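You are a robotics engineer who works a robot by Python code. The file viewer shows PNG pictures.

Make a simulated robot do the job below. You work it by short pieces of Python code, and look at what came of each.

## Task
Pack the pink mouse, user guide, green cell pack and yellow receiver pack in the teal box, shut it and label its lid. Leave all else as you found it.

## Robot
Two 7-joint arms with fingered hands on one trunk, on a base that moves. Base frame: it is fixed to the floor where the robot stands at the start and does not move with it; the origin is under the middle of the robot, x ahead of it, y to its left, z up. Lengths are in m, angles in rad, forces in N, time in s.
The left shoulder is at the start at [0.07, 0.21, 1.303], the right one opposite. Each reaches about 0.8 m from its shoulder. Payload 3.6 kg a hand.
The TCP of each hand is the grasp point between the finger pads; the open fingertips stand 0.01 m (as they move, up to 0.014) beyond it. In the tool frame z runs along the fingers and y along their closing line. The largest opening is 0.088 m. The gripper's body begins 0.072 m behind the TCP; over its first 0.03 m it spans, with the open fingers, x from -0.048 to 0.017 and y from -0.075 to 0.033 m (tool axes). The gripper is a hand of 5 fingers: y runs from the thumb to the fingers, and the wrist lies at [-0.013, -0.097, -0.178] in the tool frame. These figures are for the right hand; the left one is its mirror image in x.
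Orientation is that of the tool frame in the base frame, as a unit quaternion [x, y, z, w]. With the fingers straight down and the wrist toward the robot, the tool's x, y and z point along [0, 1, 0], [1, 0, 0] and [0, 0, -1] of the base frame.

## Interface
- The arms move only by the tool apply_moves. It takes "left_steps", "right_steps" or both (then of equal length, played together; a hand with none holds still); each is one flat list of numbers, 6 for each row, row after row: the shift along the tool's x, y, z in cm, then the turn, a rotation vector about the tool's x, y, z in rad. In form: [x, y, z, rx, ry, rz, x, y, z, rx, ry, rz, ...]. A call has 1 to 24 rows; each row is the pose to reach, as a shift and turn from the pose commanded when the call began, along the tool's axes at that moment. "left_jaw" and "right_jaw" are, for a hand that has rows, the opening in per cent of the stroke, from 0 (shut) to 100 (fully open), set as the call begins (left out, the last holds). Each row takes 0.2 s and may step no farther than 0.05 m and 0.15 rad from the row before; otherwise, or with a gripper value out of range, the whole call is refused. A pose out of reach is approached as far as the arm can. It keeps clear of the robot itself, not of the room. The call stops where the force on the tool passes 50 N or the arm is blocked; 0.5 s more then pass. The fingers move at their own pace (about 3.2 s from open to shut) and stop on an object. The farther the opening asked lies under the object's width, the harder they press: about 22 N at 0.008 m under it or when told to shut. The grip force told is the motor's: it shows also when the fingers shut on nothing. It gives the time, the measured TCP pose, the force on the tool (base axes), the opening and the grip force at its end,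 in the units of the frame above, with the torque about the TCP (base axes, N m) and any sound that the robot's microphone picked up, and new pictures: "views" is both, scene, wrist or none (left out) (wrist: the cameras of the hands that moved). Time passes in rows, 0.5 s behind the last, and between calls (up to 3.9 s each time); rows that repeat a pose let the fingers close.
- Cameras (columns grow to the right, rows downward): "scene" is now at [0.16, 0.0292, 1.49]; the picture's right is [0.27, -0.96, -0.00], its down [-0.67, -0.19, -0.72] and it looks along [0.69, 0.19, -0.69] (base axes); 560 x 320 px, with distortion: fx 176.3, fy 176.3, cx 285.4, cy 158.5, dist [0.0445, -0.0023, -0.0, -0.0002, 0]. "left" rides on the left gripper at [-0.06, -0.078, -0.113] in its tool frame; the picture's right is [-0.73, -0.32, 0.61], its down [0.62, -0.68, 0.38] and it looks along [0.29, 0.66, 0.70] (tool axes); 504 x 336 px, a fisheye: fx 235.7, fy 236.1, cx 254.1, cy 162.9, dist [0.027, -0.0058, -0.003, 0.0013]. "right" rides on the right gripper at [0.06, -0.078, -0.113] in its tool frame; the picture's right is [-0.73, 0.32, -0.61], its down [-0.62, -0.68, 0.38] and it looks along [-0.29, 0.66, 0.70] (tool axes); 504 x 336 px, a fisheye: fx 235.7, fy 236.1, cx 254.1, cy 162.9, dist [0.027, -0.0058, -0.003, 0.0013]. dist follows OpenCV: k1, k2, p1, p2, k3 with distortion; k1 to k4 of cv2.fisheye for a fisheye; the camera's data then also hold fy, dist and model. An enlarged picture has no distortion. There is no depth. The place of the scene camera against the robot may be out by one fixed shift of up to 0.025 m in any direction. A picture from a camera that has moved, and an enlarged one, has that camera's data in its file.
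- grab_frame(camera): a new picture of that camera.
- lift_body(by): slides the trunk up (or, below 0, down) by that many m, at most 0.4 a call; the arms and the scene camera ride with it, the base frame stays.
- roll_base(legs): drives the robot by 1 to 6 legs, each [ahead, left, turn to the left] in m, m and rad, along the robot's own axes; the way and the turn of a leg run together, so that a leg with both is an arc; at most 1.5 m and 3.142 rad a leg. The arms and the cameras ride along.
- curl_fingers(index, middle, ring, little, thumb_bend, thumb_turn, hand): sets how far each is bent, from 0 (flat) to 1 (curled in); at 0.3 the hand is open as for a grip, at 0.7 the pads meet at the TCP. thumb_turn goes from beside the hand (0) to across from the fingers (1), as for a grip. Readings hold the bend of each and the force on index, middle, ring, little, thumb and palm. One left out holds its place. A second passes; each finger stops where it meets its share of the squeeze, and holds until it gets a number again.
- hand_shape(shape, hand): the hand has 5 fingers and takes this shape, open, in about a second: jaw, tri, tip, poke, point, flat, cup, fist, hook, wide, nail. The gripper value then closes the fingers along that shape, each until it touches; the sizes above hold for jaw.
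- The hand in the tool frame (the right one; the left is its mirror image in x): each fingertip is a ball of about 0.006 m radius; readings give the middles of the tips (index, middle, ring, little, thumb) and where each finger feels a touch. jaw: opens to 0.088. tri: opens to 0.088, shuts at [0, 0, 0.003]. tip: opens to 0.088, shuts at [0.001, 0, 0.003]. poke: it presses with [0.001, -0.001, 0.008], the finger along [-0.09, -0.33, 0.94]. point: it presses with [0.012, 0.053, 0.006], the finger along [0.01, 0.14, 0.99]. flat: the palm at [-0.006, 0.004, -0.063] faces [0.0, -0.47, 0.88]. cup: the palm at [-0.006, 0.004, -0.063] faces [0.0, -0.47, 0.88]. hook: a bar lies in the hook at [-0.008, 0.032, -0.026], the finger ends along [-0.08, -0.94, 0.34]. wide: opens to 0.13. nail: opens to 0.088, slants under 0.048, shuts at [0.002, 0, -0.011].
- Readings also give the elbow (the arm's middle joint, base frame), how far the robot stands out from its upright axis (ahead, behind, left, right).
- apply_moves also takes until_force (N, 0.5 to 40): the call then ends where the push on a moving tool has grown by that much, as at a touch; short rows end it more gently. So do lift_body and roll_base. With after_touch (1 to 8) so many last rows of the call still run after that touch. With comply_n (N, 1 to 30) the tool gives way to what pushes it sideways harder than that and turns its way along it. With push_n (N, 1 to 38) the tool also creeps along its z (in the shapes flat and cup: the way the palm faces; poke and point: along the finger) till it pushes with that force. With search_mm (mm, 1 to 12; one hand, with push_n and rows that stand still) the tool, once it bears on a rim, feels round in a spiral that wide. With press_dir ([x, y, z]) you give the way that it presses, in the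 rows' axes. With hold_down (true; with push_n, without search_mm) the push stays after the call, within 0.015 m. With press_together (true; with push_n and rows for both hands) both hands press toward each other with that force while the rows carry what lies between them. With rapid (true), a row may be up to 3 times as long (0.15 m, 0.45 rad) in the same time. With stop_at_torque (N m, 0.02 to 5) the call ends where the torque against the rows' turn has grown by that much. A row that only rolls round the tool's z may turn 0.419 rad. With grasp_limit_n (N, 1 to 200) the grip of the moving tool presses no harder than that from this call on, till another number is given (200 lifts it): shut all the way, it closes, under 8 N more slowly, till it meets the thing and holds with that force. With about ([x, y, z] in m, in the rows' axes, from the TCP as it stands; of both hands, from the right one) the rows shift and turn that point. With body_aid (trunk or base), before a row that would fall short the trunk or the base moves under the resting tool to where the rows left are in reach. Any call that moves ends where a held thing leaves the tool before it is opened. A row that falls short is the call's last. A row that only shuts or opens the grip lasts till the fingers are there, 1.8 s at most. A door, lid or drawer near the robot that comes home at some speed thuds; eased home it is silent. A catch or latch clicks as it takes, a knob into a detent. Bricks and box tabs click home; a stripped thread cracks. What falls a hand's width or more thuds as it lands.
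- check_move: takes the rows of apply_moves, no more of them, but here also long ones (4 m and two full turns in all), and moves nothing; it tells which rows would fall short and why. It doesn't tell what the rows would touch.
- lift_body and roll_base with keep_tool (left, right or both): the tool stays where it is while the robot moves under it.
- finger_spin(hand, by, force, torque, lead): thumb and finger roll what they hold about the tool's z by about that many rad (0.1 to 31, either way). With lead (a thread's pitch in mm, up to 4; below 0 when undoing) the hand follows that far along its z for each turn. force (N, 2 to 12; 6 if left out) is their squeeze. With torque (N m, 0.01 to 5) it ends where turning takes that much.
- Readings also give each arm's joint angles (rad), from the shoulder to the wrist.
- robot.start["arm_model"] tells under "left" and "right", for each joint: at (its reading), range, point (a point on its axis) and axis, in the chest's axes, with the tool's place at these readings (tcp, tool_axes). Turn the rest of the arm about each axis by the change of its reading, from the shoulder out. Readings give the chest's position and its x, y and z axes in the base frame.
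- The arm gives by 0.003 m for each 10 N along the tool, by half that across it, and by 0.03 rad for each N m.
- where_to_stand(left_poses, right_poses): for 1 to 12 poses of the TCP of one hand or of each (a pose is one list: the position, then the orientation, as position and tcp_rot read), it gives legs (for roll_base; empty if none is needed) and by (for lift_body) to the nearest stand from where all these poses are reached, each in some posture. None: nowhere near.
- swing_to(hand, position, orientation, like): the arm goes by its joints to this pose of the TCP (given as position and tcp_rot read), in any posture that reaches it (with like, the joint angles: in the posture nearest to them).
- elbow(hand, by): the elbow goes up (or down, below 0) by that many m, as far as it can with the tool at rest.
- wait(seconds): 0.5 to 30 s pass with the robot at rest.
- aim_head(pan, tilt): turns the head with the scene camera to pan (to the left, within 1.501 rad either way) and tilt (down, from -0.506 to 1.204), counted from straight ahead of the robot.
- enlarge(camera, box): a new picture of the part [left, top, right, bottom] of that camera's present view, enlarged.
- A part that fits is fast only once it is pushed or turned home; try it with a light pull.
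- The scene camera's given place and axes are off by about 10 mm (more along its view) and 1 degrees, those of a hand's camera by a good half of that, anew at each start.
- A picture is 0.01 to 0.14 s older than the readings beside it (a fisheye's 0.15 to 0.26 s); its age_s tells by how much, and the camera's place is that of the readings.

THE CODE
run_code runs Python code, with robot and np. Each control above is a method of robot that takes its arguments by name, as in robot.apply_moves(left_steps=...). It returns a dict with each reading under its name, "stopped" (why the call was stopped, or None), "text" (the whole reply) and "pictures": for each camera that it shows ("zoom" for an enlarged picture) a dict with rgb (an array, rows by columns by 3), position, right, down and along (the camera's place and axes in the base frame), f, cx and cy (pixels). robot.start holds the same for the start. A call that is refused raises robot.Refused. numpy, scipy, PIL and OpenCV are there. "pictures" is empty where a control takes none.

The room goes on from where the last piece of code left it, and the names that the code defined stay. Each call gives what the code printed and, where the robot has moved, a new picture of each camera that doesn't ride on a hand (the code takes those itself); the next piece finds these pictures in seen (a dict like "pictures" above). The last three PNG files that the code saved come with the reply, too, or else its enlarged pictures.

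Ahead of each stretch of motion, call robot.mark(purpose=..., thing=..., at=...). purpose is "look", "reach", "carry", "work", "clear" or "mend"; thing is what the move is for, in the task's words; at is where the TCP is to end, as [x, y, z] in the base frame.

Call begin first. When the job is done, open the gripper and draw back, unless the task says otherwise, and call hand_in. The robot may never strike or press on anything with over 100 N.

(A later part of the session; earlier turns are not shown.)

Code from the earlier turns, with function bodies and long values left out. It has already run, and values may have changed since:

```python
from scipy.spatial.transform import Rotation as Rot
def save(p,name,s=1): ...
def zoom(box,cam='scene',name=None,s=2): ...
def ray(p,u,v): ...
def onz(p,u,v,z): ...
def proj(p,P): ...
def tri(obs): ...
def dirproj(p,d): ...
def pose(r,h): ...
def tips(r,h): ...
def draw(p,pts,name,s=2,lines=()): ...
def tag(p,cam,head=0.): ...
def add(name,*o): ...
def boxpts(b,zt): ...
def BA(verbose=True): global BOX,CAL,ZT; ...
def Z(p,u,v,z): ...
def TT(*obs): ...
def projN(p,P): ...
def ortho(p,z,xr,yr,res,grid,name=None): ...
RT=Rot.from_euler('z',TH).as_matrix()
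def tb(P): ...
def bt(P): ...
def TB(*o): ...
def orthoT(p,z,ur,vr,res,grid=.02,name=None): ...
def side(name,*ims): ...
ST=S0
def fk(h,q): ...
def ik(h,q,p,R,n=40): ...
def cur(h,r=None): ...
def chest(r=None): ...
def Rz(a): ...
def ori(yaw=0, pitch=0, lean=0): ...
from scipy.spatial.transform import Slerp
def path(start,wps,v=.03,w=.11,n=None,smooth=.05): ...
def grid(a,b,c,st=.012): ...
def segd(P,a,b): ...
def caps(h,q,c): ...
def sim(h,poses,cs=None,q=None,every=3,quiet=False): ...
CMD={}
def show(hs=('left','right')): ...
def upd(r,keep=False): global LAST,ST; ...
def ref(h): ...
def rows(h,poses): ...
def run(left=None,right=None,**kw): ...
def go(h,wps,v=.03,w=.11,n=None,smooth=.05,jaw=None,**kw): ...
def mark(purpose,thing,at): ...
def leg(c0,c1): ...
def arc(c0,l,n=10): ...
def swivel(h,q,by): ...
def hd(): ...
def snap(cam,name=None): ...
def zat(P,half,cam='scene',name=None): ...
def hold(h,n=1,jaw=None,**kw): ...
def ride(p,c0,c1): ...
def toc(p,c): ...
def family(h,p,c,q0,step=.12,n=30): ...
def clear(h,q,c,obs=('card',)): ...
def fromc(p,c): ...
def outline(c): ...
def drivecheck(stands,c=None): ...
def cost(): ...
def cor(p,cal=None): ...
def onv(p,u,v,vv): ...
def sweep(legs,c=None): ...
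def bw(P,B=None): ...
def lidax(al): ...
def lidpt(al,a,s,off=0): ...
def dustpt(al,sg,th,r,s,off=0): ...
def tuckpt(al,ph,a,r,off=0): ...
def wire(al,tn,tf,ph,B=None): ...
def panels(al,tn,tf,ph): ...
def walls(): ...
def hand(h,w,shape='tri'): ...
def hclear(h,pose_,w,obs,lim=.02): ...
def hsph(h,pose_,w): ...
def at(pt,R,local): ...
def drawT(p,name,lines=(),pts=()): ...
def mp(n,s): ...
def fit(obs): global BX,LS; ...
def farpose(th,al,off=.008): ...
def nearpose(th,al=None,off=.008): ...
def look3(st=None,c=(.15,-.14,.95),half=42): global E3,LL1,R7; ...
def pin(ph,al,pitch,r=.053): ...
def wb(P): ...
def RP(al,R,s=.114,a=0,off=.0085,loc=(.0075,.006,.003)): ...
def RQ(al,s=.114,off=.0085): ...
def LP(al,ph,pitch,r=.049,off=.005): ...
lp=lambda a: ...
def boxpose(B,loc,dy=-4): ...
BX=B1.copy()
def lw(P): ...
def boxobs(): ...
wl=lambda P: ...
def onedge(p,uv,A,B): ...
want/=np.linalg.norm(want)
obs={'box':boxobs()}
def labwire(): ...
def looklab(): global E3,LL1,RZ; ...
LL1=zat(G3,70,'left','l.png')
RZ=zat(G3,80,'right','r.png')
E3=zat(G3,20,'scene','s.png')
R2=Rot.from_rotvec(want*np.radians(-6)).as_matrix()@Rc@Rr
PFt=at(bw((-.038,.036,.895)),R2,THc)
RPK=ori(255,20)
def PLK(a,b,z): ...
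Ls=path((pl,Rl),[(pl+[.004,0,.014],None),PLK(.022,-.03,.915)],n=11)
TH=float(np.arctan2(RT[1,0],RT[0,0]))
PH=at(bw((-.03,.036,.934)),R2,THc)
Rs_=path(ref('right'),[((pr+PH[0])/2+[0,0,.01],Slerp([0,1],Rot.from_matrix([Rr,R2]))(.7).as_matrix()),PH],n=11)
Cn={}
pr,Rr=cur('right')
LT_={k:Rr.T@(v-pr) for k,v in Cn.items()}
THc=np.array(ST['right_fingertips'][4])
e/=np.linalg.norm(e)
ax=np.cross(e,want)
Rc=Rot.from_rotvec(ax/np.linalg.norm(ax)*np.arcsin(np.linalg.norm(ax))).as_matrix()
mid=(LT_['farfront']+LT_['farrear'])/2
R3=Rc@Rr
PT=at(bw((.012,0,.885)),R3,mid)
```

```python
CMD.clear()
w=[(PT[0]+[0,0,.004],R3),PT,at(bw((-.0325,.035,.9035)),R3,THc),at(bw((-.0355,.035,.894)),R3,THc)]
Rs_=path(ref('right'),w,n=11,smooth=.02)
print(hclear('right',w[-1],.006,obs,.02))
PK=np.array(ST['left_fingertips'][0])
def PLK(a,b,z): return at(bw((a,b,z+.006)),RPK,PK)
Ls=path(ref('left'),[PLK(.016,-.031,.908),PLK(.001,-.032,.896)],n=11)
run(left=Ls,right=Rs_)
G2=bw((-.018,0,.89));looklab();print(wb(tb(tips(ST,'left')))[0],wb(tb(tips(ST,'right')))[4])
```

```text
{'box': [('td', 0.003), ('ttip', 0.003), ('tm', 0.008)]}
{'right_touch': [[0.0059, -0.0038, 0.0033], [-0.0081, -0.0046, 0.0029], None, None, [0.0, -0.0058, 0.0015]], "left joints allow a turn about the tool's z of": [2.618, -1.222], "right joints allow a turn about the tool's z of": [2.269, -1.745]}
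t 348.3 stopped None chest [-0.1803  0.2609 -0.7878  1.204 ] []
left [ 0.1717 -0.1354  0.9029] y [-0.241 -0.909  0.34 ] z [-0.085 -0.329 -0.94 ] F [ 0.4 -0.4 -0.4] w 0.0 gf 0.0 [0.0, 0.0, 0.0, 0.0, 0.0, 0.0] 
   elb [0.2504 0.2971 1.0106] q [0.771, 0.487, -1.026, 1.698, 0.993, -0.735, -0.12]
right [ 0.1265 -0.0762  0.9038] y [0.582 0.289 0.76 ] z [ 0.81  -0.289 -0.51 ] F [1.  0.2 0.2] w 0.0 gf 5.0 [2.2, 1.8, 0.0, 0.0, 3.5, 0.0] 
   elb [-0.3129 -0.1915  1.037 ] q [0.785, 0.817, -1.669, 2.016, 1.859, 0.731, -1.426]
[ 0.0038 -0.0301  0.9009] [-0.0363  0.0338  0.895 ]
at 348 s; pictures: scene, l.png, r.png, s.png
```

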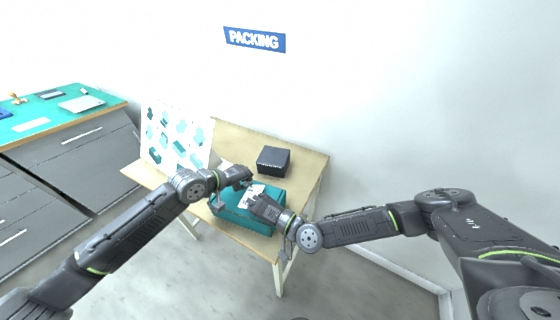

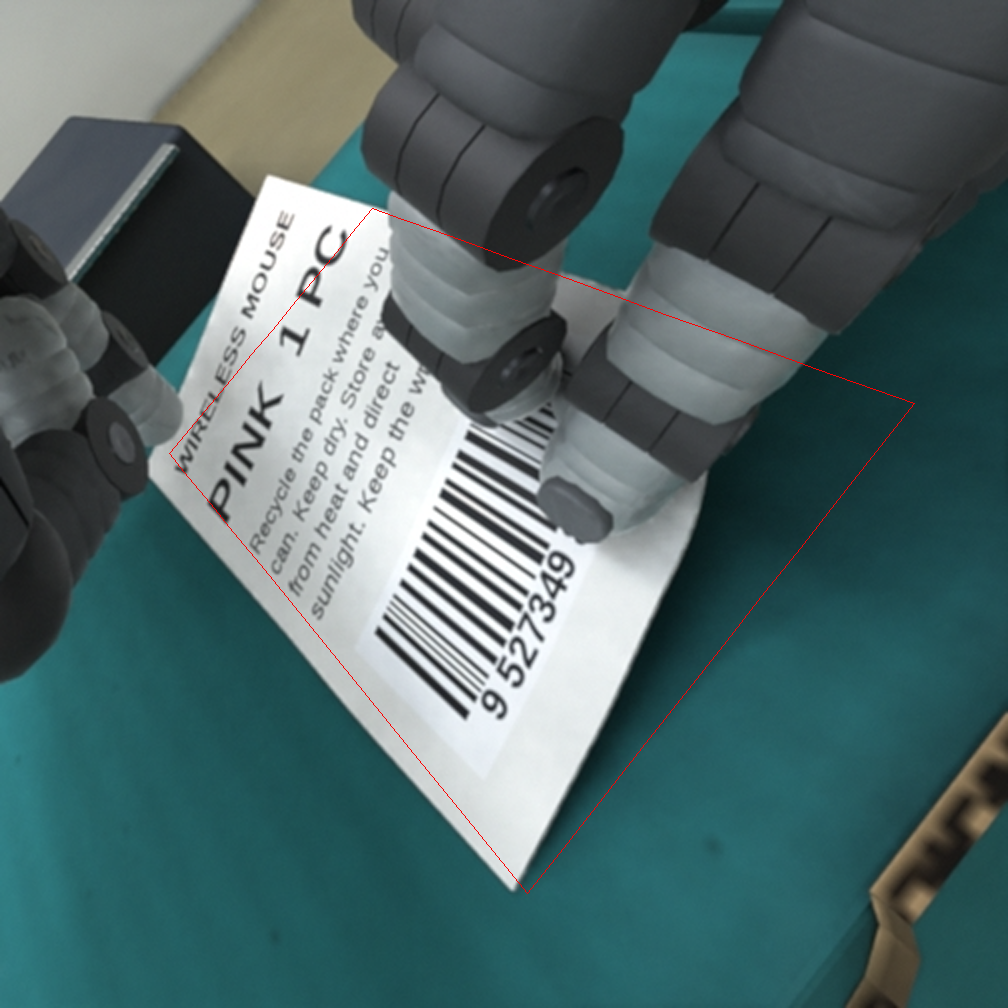

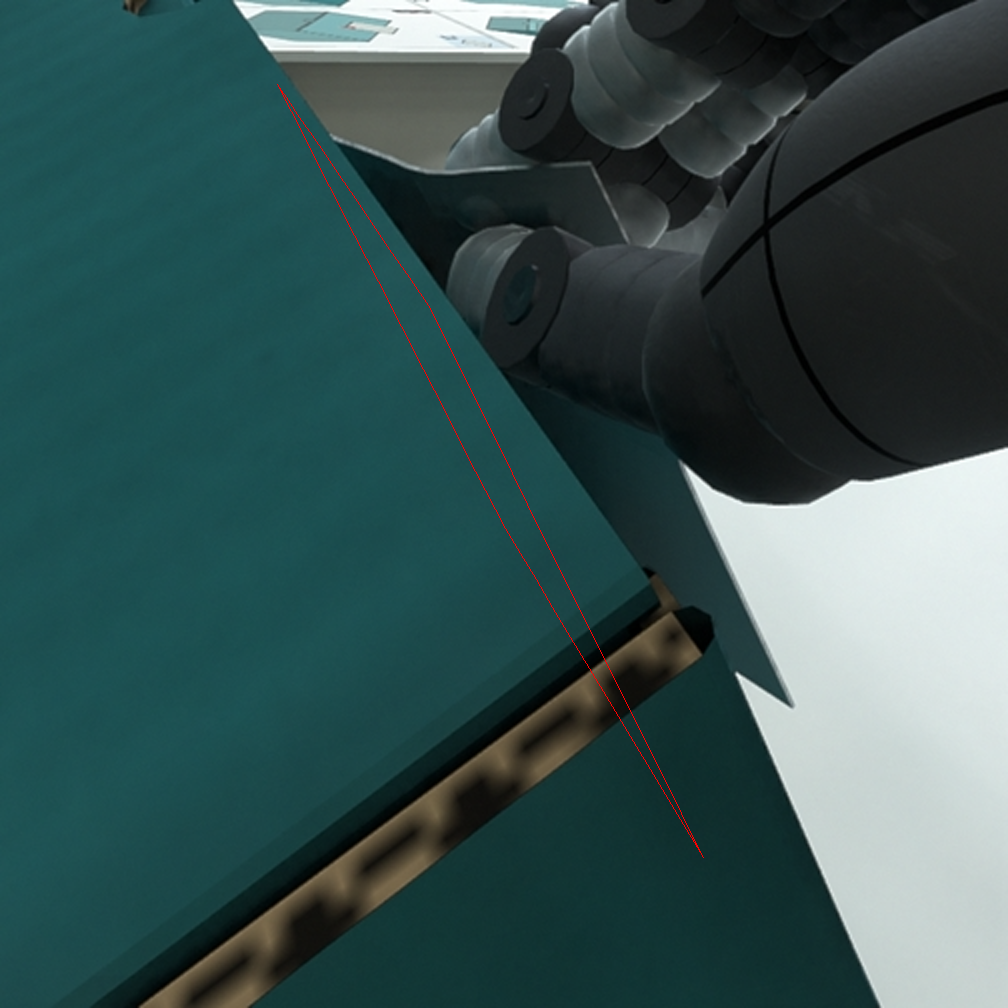

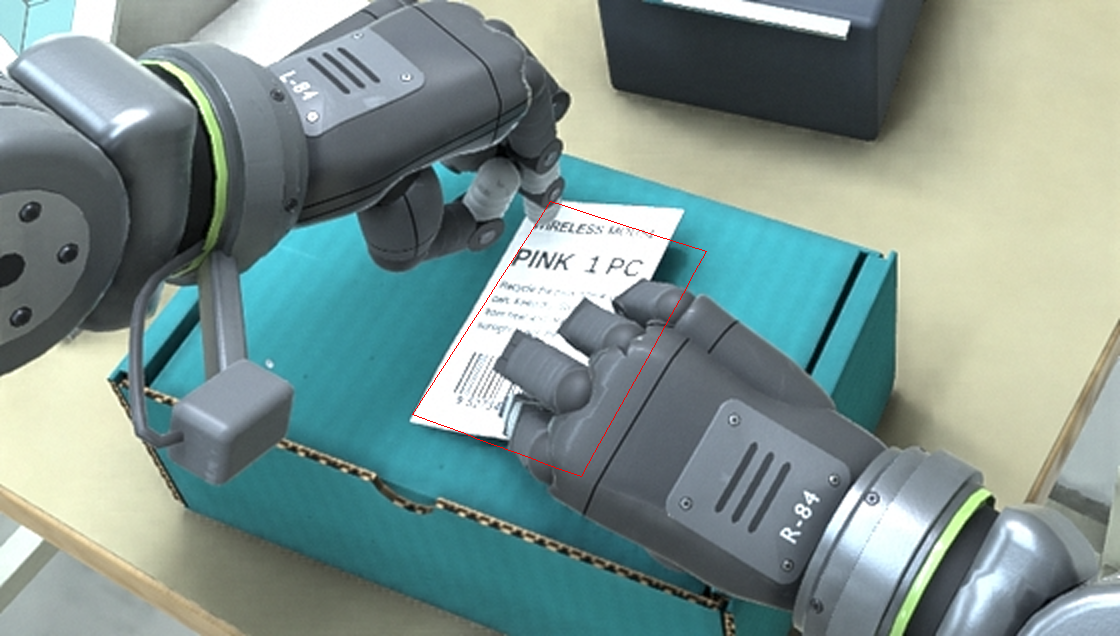

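```python
mark('work','label',PLK(.003,.03,.885)[0])
CMD.pop('left',None)
go('left',[PLK(.003,-.032,.8835)],n=5,until_force=3)
dn=[float(x) for x in RPK.T@[0,0,-1]]
hold('left',3,push_n=8,press_dir=dn)
t=wb(tb(tips(ST,'left')))[0];print(t)
def rub(db,da=0,n=6,F=8,**kw):
    CMD.pop('left',None);p,R=cur('left');d=Rz(BX[2])@np.array([da,db,-.02*db])
    r=run(left=[(p+d*k/n,R) for k in range(1,n+1)],push_n=F,press_dir=dn,**kw);print(wb(tb(tips(ST,'left')))[0]);return r
rub(.02,n=4,F=7)
looklab()
```

```text
{'right_touch': [[0.0067, -0.0036, 0.0018], [-0.0085, -0.0057, 0.0033], None, None, [-0.0002, -0.0053, 0.0015]], "left joints allow a turn about the tool's z of": [2.618, -1.222], 'stopped in row 5 (left hand)': "the force on the tool changed by as much as was asked; the commanded pose now lies on the row's line, as far along as the tool got"}
t 350.3 stopped stopped in row 5 (left hand): the force on the tool changed by as much as was asked; the commanded pose now lies on the row's line, as far along as the tool got chest [-0.1803  0.2609 -0.7878  1.204 ] []
left [ 0.1712 -0.1358  0.8939] y [-0.25  -0.906  0.342] z [-0.091 -0.329 -0.94 ] F [-0.9 -0.9 -0.2] w 0.0 gf 0.1 [0.3, 0.0, 0.0, 0.0, 0.0, 0.0] 
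   elb [0.2474 0.3018 1.0071] q [0.763, 0.482, -1.035, 1.676, 1.009, -0.712, -0.154]
{'left_mean force': [-0.1, 0.8, 5.35], 'left_touch': [[-0.0035, 0.0025, 0.0092], None, None, None, None], 'right_mean force': [0.52, -0.38, 0.09], 'right_touch': [[0.0068, -0.0041, 0.0018], [-0.008, -0.0047, 0.0032], None, None, [-0.0001, -0.005, 0.0021]], "left joints allow a turn about the tool's z of": [2.618, -1.222]}
t 351.0 stopped None chest [-0.1806  0.262  -0.7878  1.2049] []
left [ 0.171  -0.1356  0.8935] y [-0.248 -0.905  0.346] z [-0.089 -0.334 -0.938] F [-1.   1.7  9.6] w 0.0 gf 0.1 [10.1, 0.0, 0.0, 0.0, 0.0, 0.1] 
   elb [0.2455 0.3008 1.01  ] q [0.759, 0.482, -1.035, 1.67, 1.012, -0.703, -0.162]
[ 0.003  -0.0302  0.8915]
{'left_touch': [[-0.0031, 0.0069, 0.0099], None, None, None, None], 'right_touch': [[0.0067, -0.0041, 0.0029], [-0.0077, -0.005, 0.0029], None, None, [-0.0005, -0.005, 0.0019]], "left joints allow a turn about the tool's z of": [2.967, -1.222]}
t 352.5 stopped None chest [-0.1805  0.2611 -0.7879  1.2041] []
left [ 0.1678 -0.1168  0.8915] y [-0.248 -0.905  0.346] z [-0.089 -0.334 -0.938] F [ 0.1 -1.8  6.6] w 0.0 gf 0.0 [5.6, 0.1, 0.0, 0.1, 0.0, 0.0] 
   elb [0.2491 0.318  1.0046] q [0.723, 0.534, -1.026, 1.751, 0.986, -0.707, -0.131]
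[ 0.0016 -0.0142  0.8901]
at 352 s; pictures: scene, l.png, r.png, s.png
```

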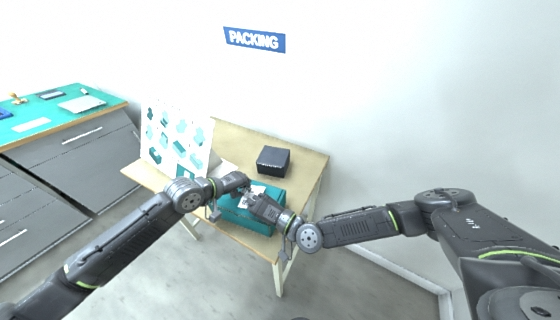

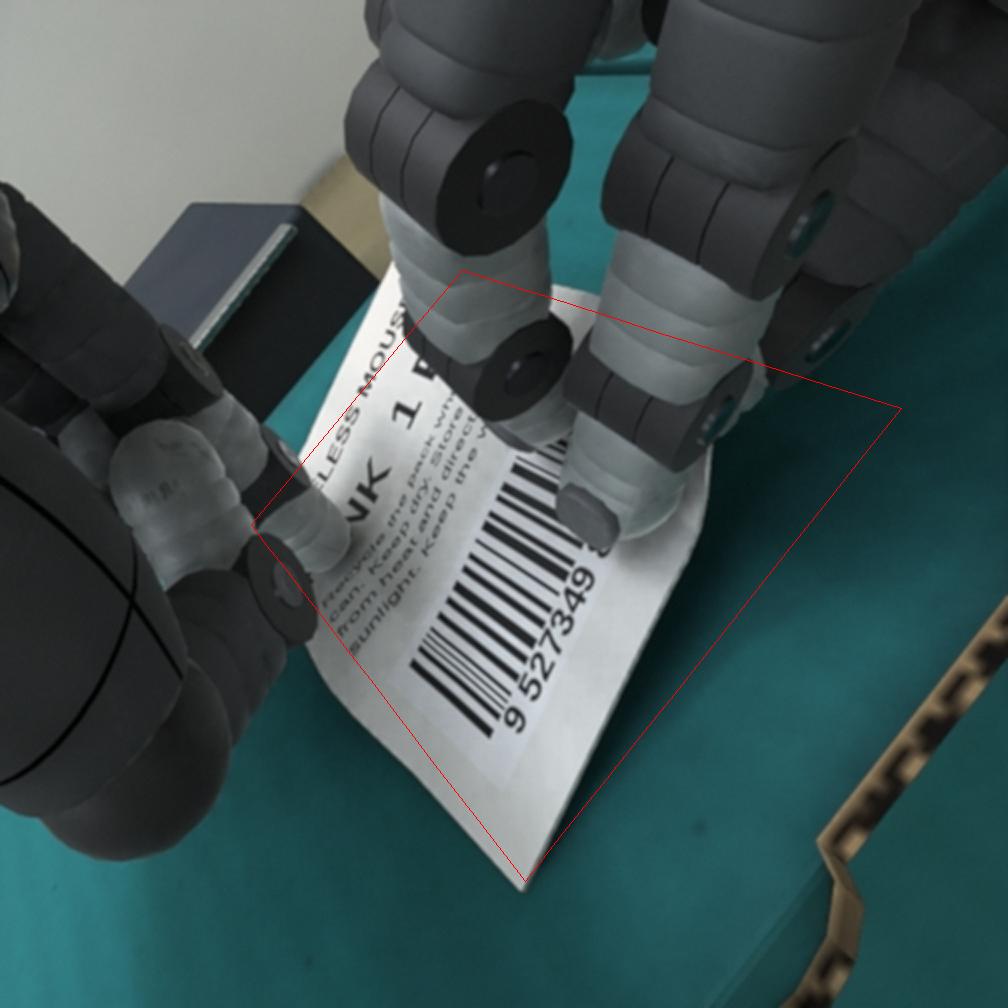

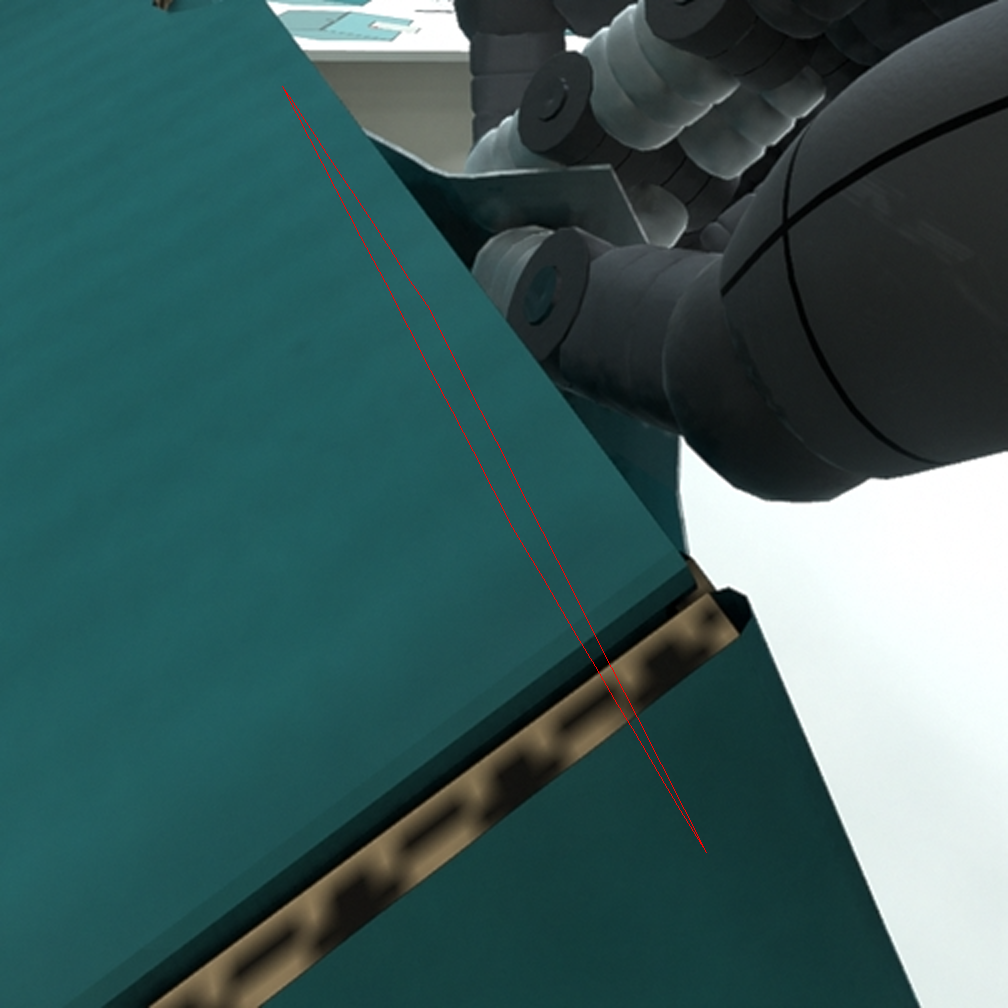

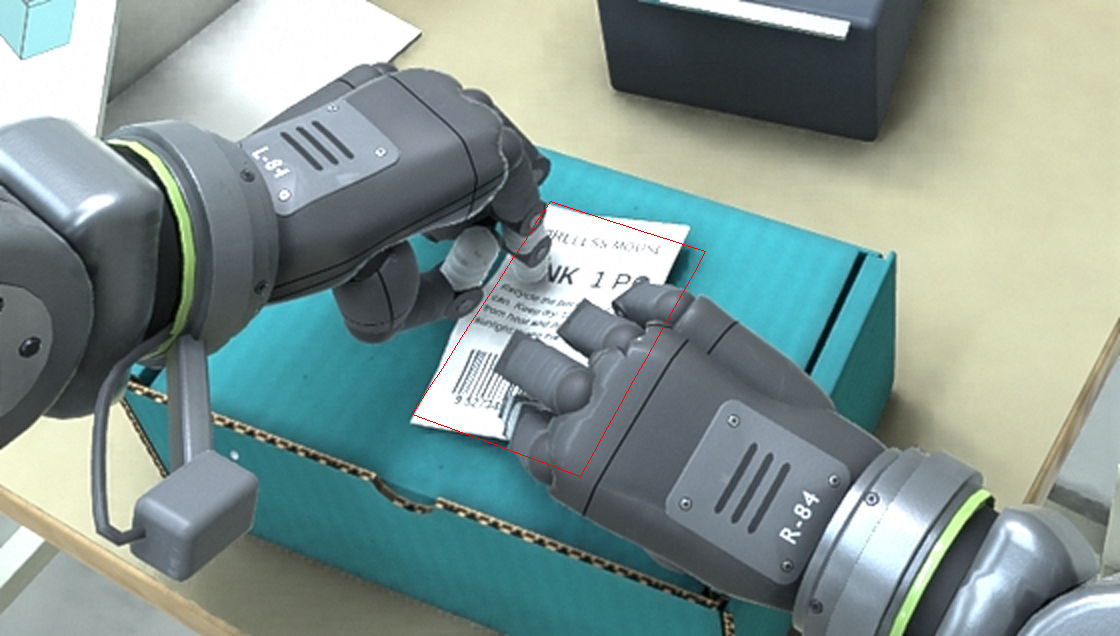

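```python
rub(.02,da=-.001,n=5,F=12,hold_down=True)
a=zat(G2,32,'scene','a.png')
mark('clear','label',bw((-.09,.07,.93)))
upd(robot.curl_fingers(hand='right',index=.56,middle=.56));show()
CMD.clear();pr,Rr=cur('right');print(wb(tb(tips(ST,'right')))[[0,1,4]])
away=Rz(BX[2])@np.array([-.8,.6,0])
run(right=[(pr+away*.002*k,Rr) for k in range(1,7)],until_force=7);show(['left'])
print(wb(tb(tips(ST,'right')))[[0,1,4]])
looklab()
```

```text
{'left_still pressing with': 12, 'left_touch': [[-0.004, 0.0039, 0.0087], None, None, None, None], 'right_touch': [[0.0072, -0.0044, 0.0024], [-0.0075, -0.0046, 0.0028], None, None, [0.0003, -0.0047, 0.0027]], "left joints allow a turn about the tool's z of": [3.142, -1.222]}
t 353.9 stopped None chest [-0.1799  0.2608 -0.7879  1.2033] []
left [ 0.1646 -0.0983  0.8922] y [-0.247 -0.904  0.35 ] z [-0.092 -0.337 -0.937] F [-0.  -3.6 11.2] w 0.0 gf 0.0 [11.3, 0.0, 0.0, 0.0, 0.0, 0.0] 
   elb [0.2497 0.3384 1.0043] q [0.684, 0.585, -1.016, 1.822, 0.967, -0.7, -0.108]
[0.0007 0.0069 0.8893]
{'left_mean force': [1.6, -2.43, 12.18], 'left_still pressing with': 12, 'left_touch': [[-0.0044, 0.0036, 0.0086], None, None, None, None], 'right_mean force': [-1.44, 0.39, 0.34], 'right_touch': [[0.0067, -0.0043, 0.0022], None, None, None, [0.0001, -0.0049, 0.0028]]}
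t 355.7 stopped None chest [-0.181   0.2624 -0.7878  1.2046] []
left [ 0.1631 -0.0971  0.8926] y [-0.247 -0.904  0.35 ] z [-0.092 -0.337 -0.937] F [ 0.4 -1.7 12.5] w 0.0 gf 0.1 [12.5, 0.0, 0.0, 0.0, 0.1, 0.1] 
   elb [0.248  0.3391 1.0034] q [0.684, 0.588, -1.016, 1.824, 0.969, -0.702, -0.108]
right [ 0.126  -0.0765  0.9036] y [0.58  0.289 0.762] z [ 0.811 -0.29  -0.507] F [-1.4  1.9  1. ] w 0.0 gf 1.5 [1.3, 0.1, 0.0, 0.0, 1.8, 0.0] 
   elb [-0.3109 -0.1948  1.0395] q [0.785, 0.817, -1.667, 2.014, 1.861, 0.728, -1.424]
[[-0.0282  0.0385  0.8993]
 [-0.0291  0.0269  0.9082]
 [-0.0359  0.0322  0.8938]]
{'left_still pressing with': 12, 'left_touch': [[-0.0042, 0.0015, 0.0076], None, None, None, None], 'right_touch': [[0.0065, -0.0035, 0.0029], None, None, None, [-0.0005, -0.0057, 0.0026]], "right joints allow a turn about the tool's z of": [2.269, -1.745]}
t 357.7 stopped None chest [-0.1806  0.2617 -0.7878  1.2035] []
right [ 0.118  -0.072   0.9023] y [0.58  0.289 0.762] z [ 0.811 -0.29  -0.507] F [ 2.7 -1.3 -0.8] w 0.0 gf 0.7 [0.9, 0.1, 0.1, 0.0, 0.6, 0.1] 
   elb [-0.3193 -0.1932  1.0384] q [0.768, 0.833, -1.674, 2.039, 1.847, 0.742, -1.433]
t 357.7 stopped None chest [-0.1806  0.2617 -0.7878  1.2035] []
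left [ 0.1634 -0.0959  0.8904] y [-0.248 -0.904  0.349] z [-0.096 -0.336 -0.937] F [-3.   0.5 11.8] w 0.0 gf 0.0 [12.1, 0.1, 0.1, 0.0, 0.1, 0.0] 
   elb [0.248  0.3391 1.0034] q [0.684, 0.588, -1.016, 1.827, 0.967, -0.705, -0.105]
[[-0.0352  0.044   0.8997]
 [-0.0335  0.034   0.9101]
 [-0.0446  0.0369  0.8917]]
at 358 s; pictures: scene, l.png, r.png, s.png
```

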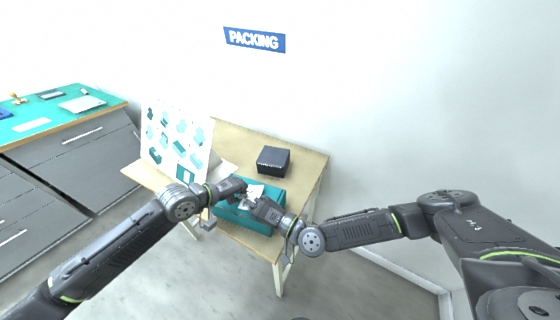

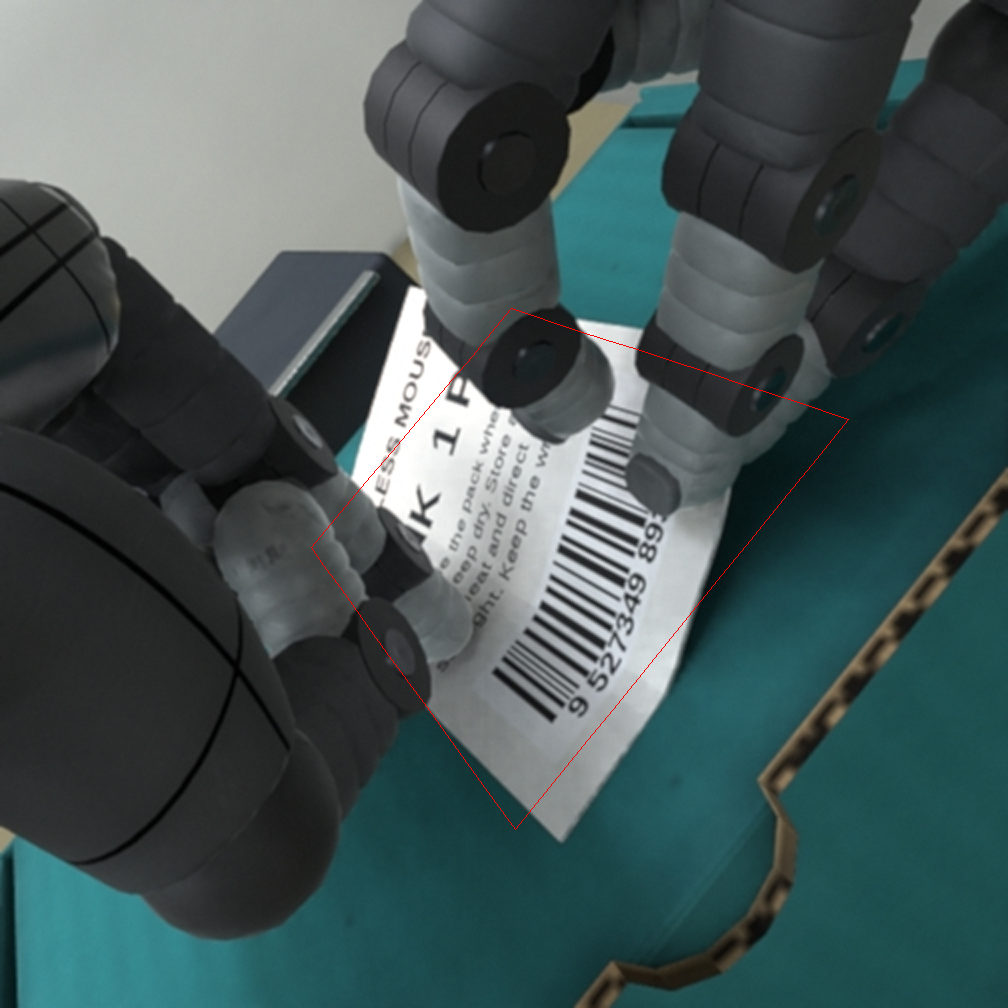

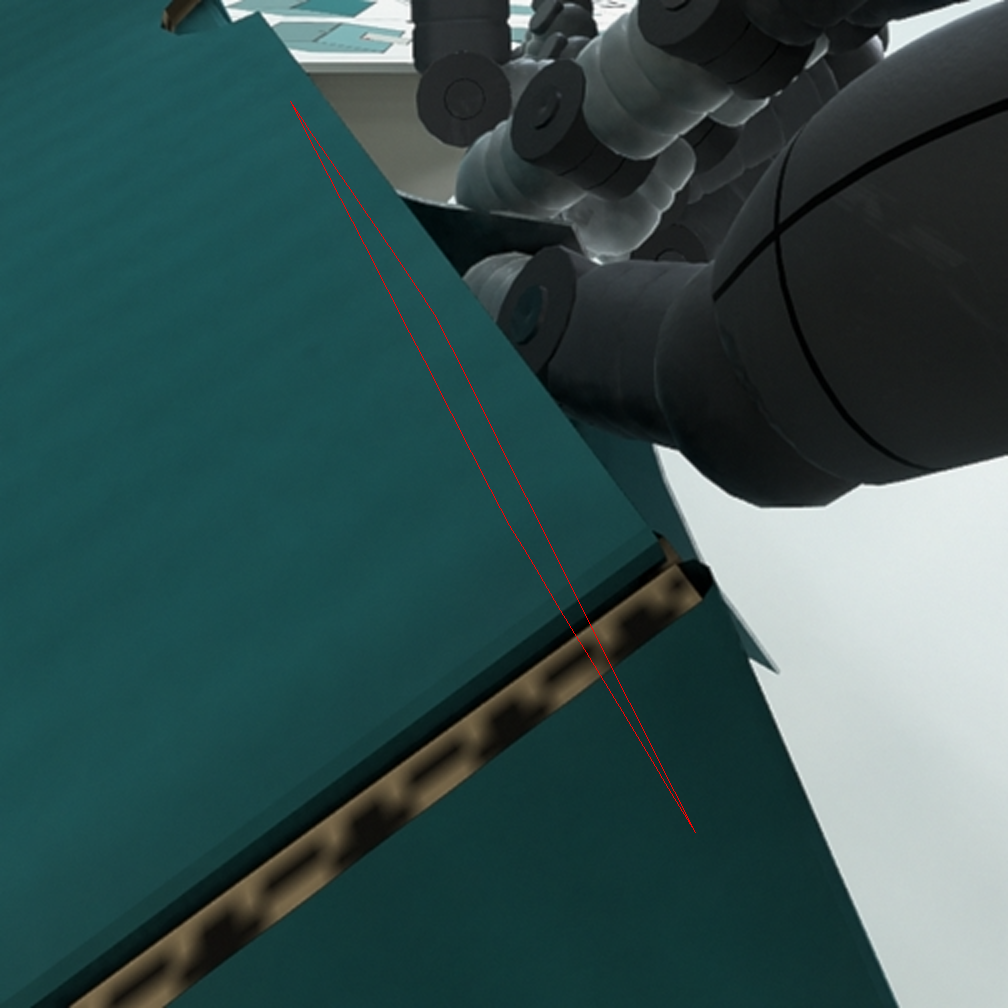

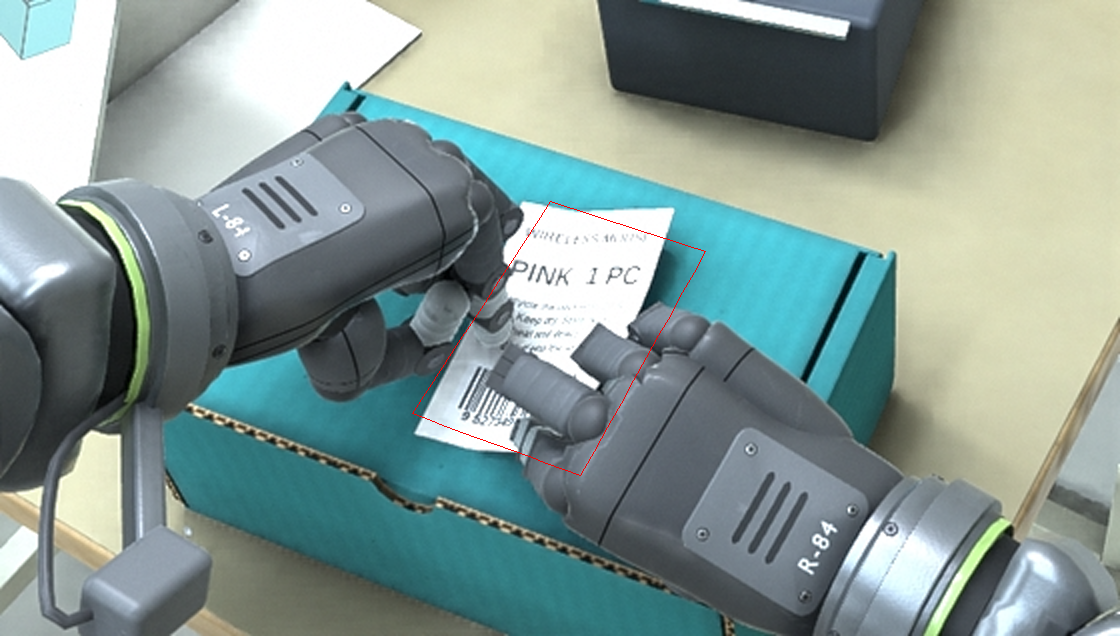

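```python
print(ST['right_bend'],ST['right_fingertips'])
drawT(a,'a.png',labwire())
for n,uv in {'farrear':(521,202),'farfront':(415,433)}.items():print(n,wb(tb(Z(E3,*uv,.885))))
print(wb(tb(Z(LL1,563,842,.884))),wb(TB((E3,674,208),(LL1,410,287),(RZ,779,673))[0]))
b=zat(bw((-.04,.037,.895)),45,'left','b.png');c=zat(bw((-.04,.037,.895)),30,'right','c.png')
```

```text
[0.7, 0.69, 1.0, 1.0, 0.66, 1.0] [[0.0053, 0.0012, 0.0028], [-0.0076, 0.0081, 0.0028], [-0.0205, -0.0039, -0.0541], [-0.0302, -0.0048, -0.0576], [0.0003, -0.0121, 0.0025]]
farrear [ 0.0203 -0.0408  0.885 ]
farfront [0.0063 0.0506 0.885 ]
[0.0078 0.0507 0.884 ] [-0.039  -0.0446  0.9048]
at 358 s; pictures: a.png, b.png, c.png
```

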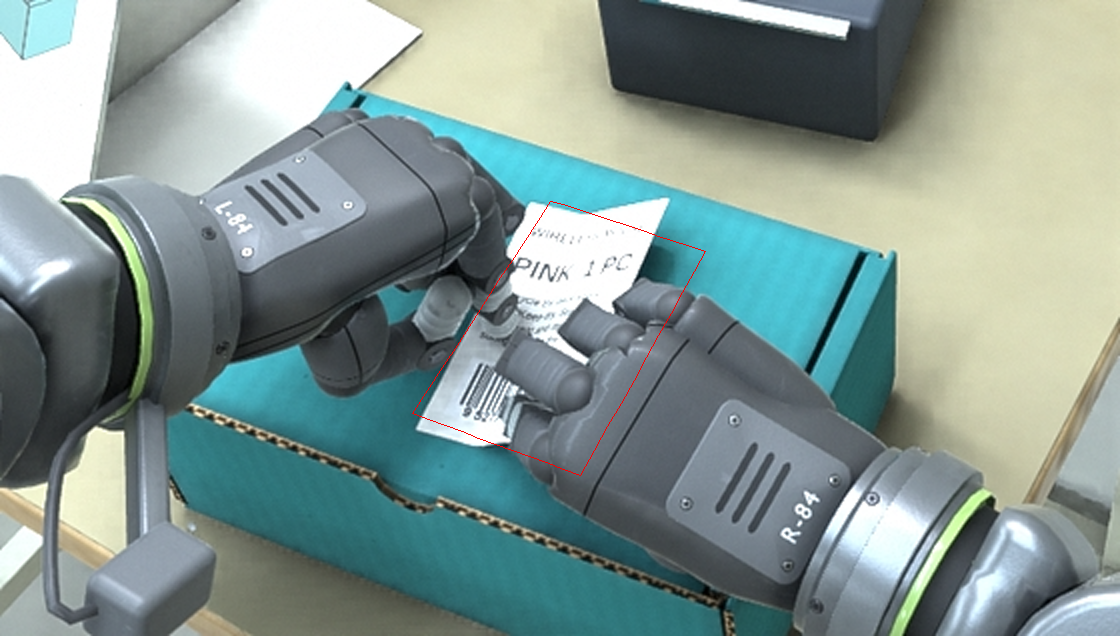

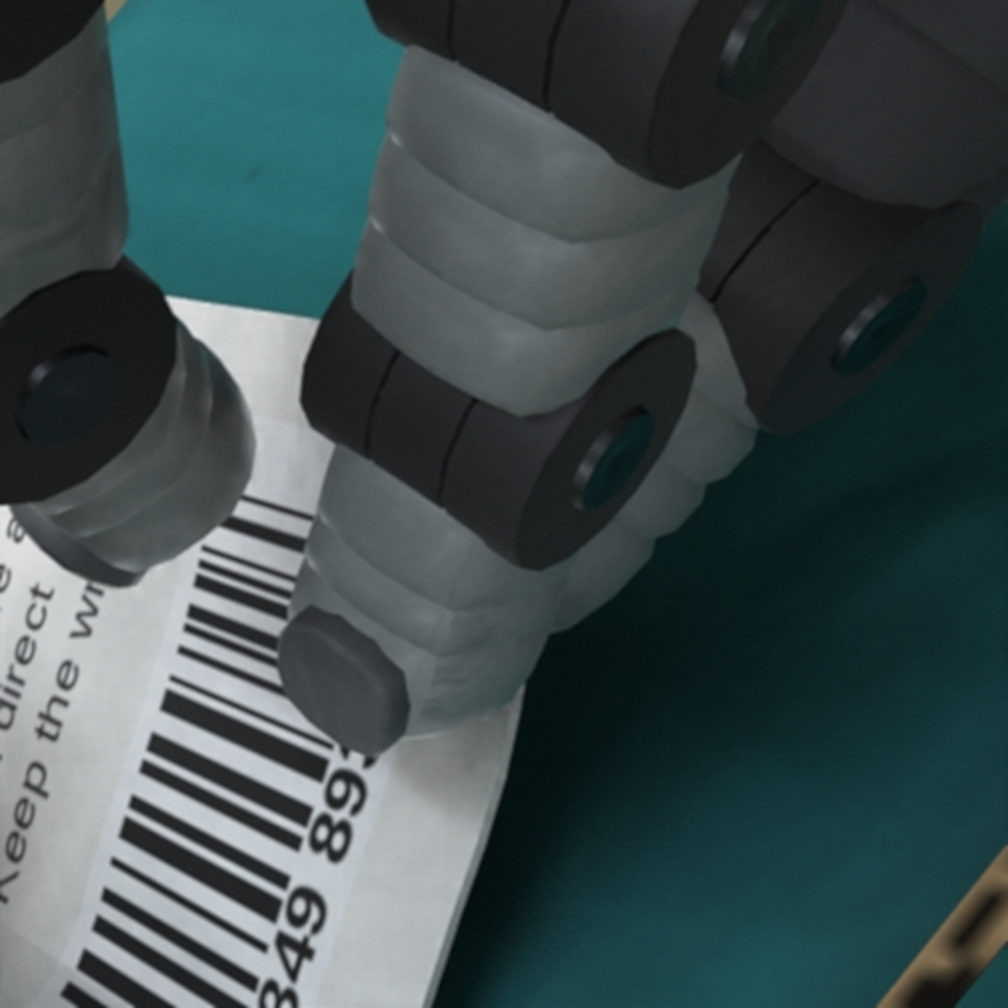

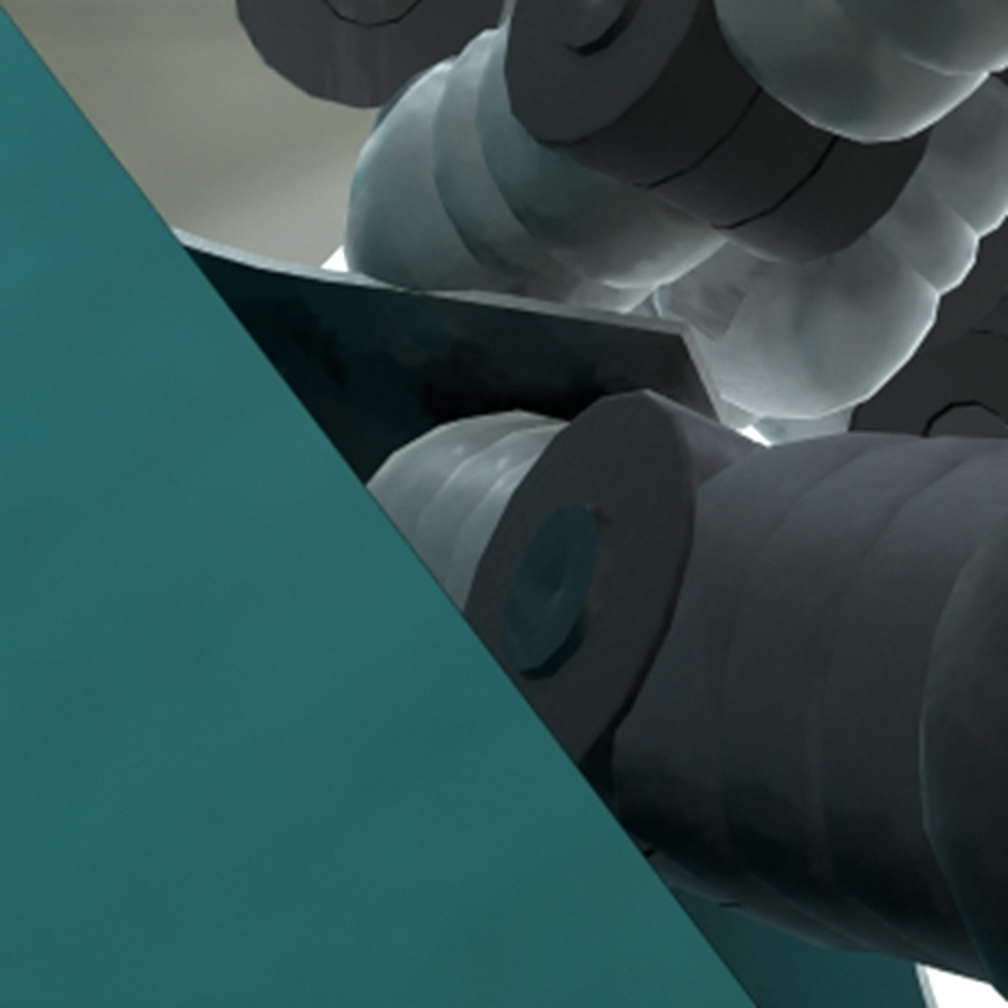

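```python
CMD.pop('right',None);pr,Rr=cur('right')
d=Rz(BX[2])@np.array([.005,.007,.0008])
mark('mend','label',pr+d)
run(right=[(pr+d*k/4,Rr) for k in range(1,5)],until_force=7);show(['left'])
print(wb(tb(tips(ST,'right')))[[0,1,4]],ST['right_bend'],wb(tb(tips(ST,'left')))[0])
looklab()
```

```text
{'left_still pressing with': 12, 'left_touch': [[-0.0042, 0.0023, 0.0074], None, None, None, None], 'right_touch': [[0.005, -0.0037, 0.0021], None, None, None, [-0.0009, -0.0057, 0.0045]], "right joints allow a turn about the tool's z of": [2.269, -1.745]}
t 359.0 stopped None chest [-0.1804  0.2627 -0.7878  1.2039] []
right [ 0.122  -0.0649  0.9028] y [0.58  0.289 0.762] z [ 0.811 -0.29  -0.507] F [-0.1 -1.7 -0.5] w 0.0 gf 0.6 [0.4, 0.1, 0.1, 0.0, 0.6, 0.1] 
   elb [-0.3141 -0.1876  1.035 ] q [0.764, 0.815, -1.672, 2.044, 1.869, 0.749, -1.464]
t 359.0 stopped None chest [-0.1804  0.2627 -0.7878  1.2039] []
left [ 0.1624 -0.0963  0.8914] y [-0.249 -0.904  0.348] z [-0.093 -0.335 -0.938] F [-1.5  0.9 12.2] w 0.0 gf 0.1 [11.4, 0.0, 0.0, 0.1, 0.1, 0.0] 
   elb [0.248  0.3391 1.0034] q [0.682, 0.588, -1.016, 1.827, 0.969, -0.703, -0.106]
[[-0.0303  0.0506  0.9002]
 [-0.0285  0.0405  0.9106]
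 [-0.0387  0.0423  0.8927]] [0.7, 0.69, 1.0, 1.0, 0.66, 1.0] [0.0005 0.0118 0.8888]
at 359 s; pictures: scene, l.png, r.png, s.png
```

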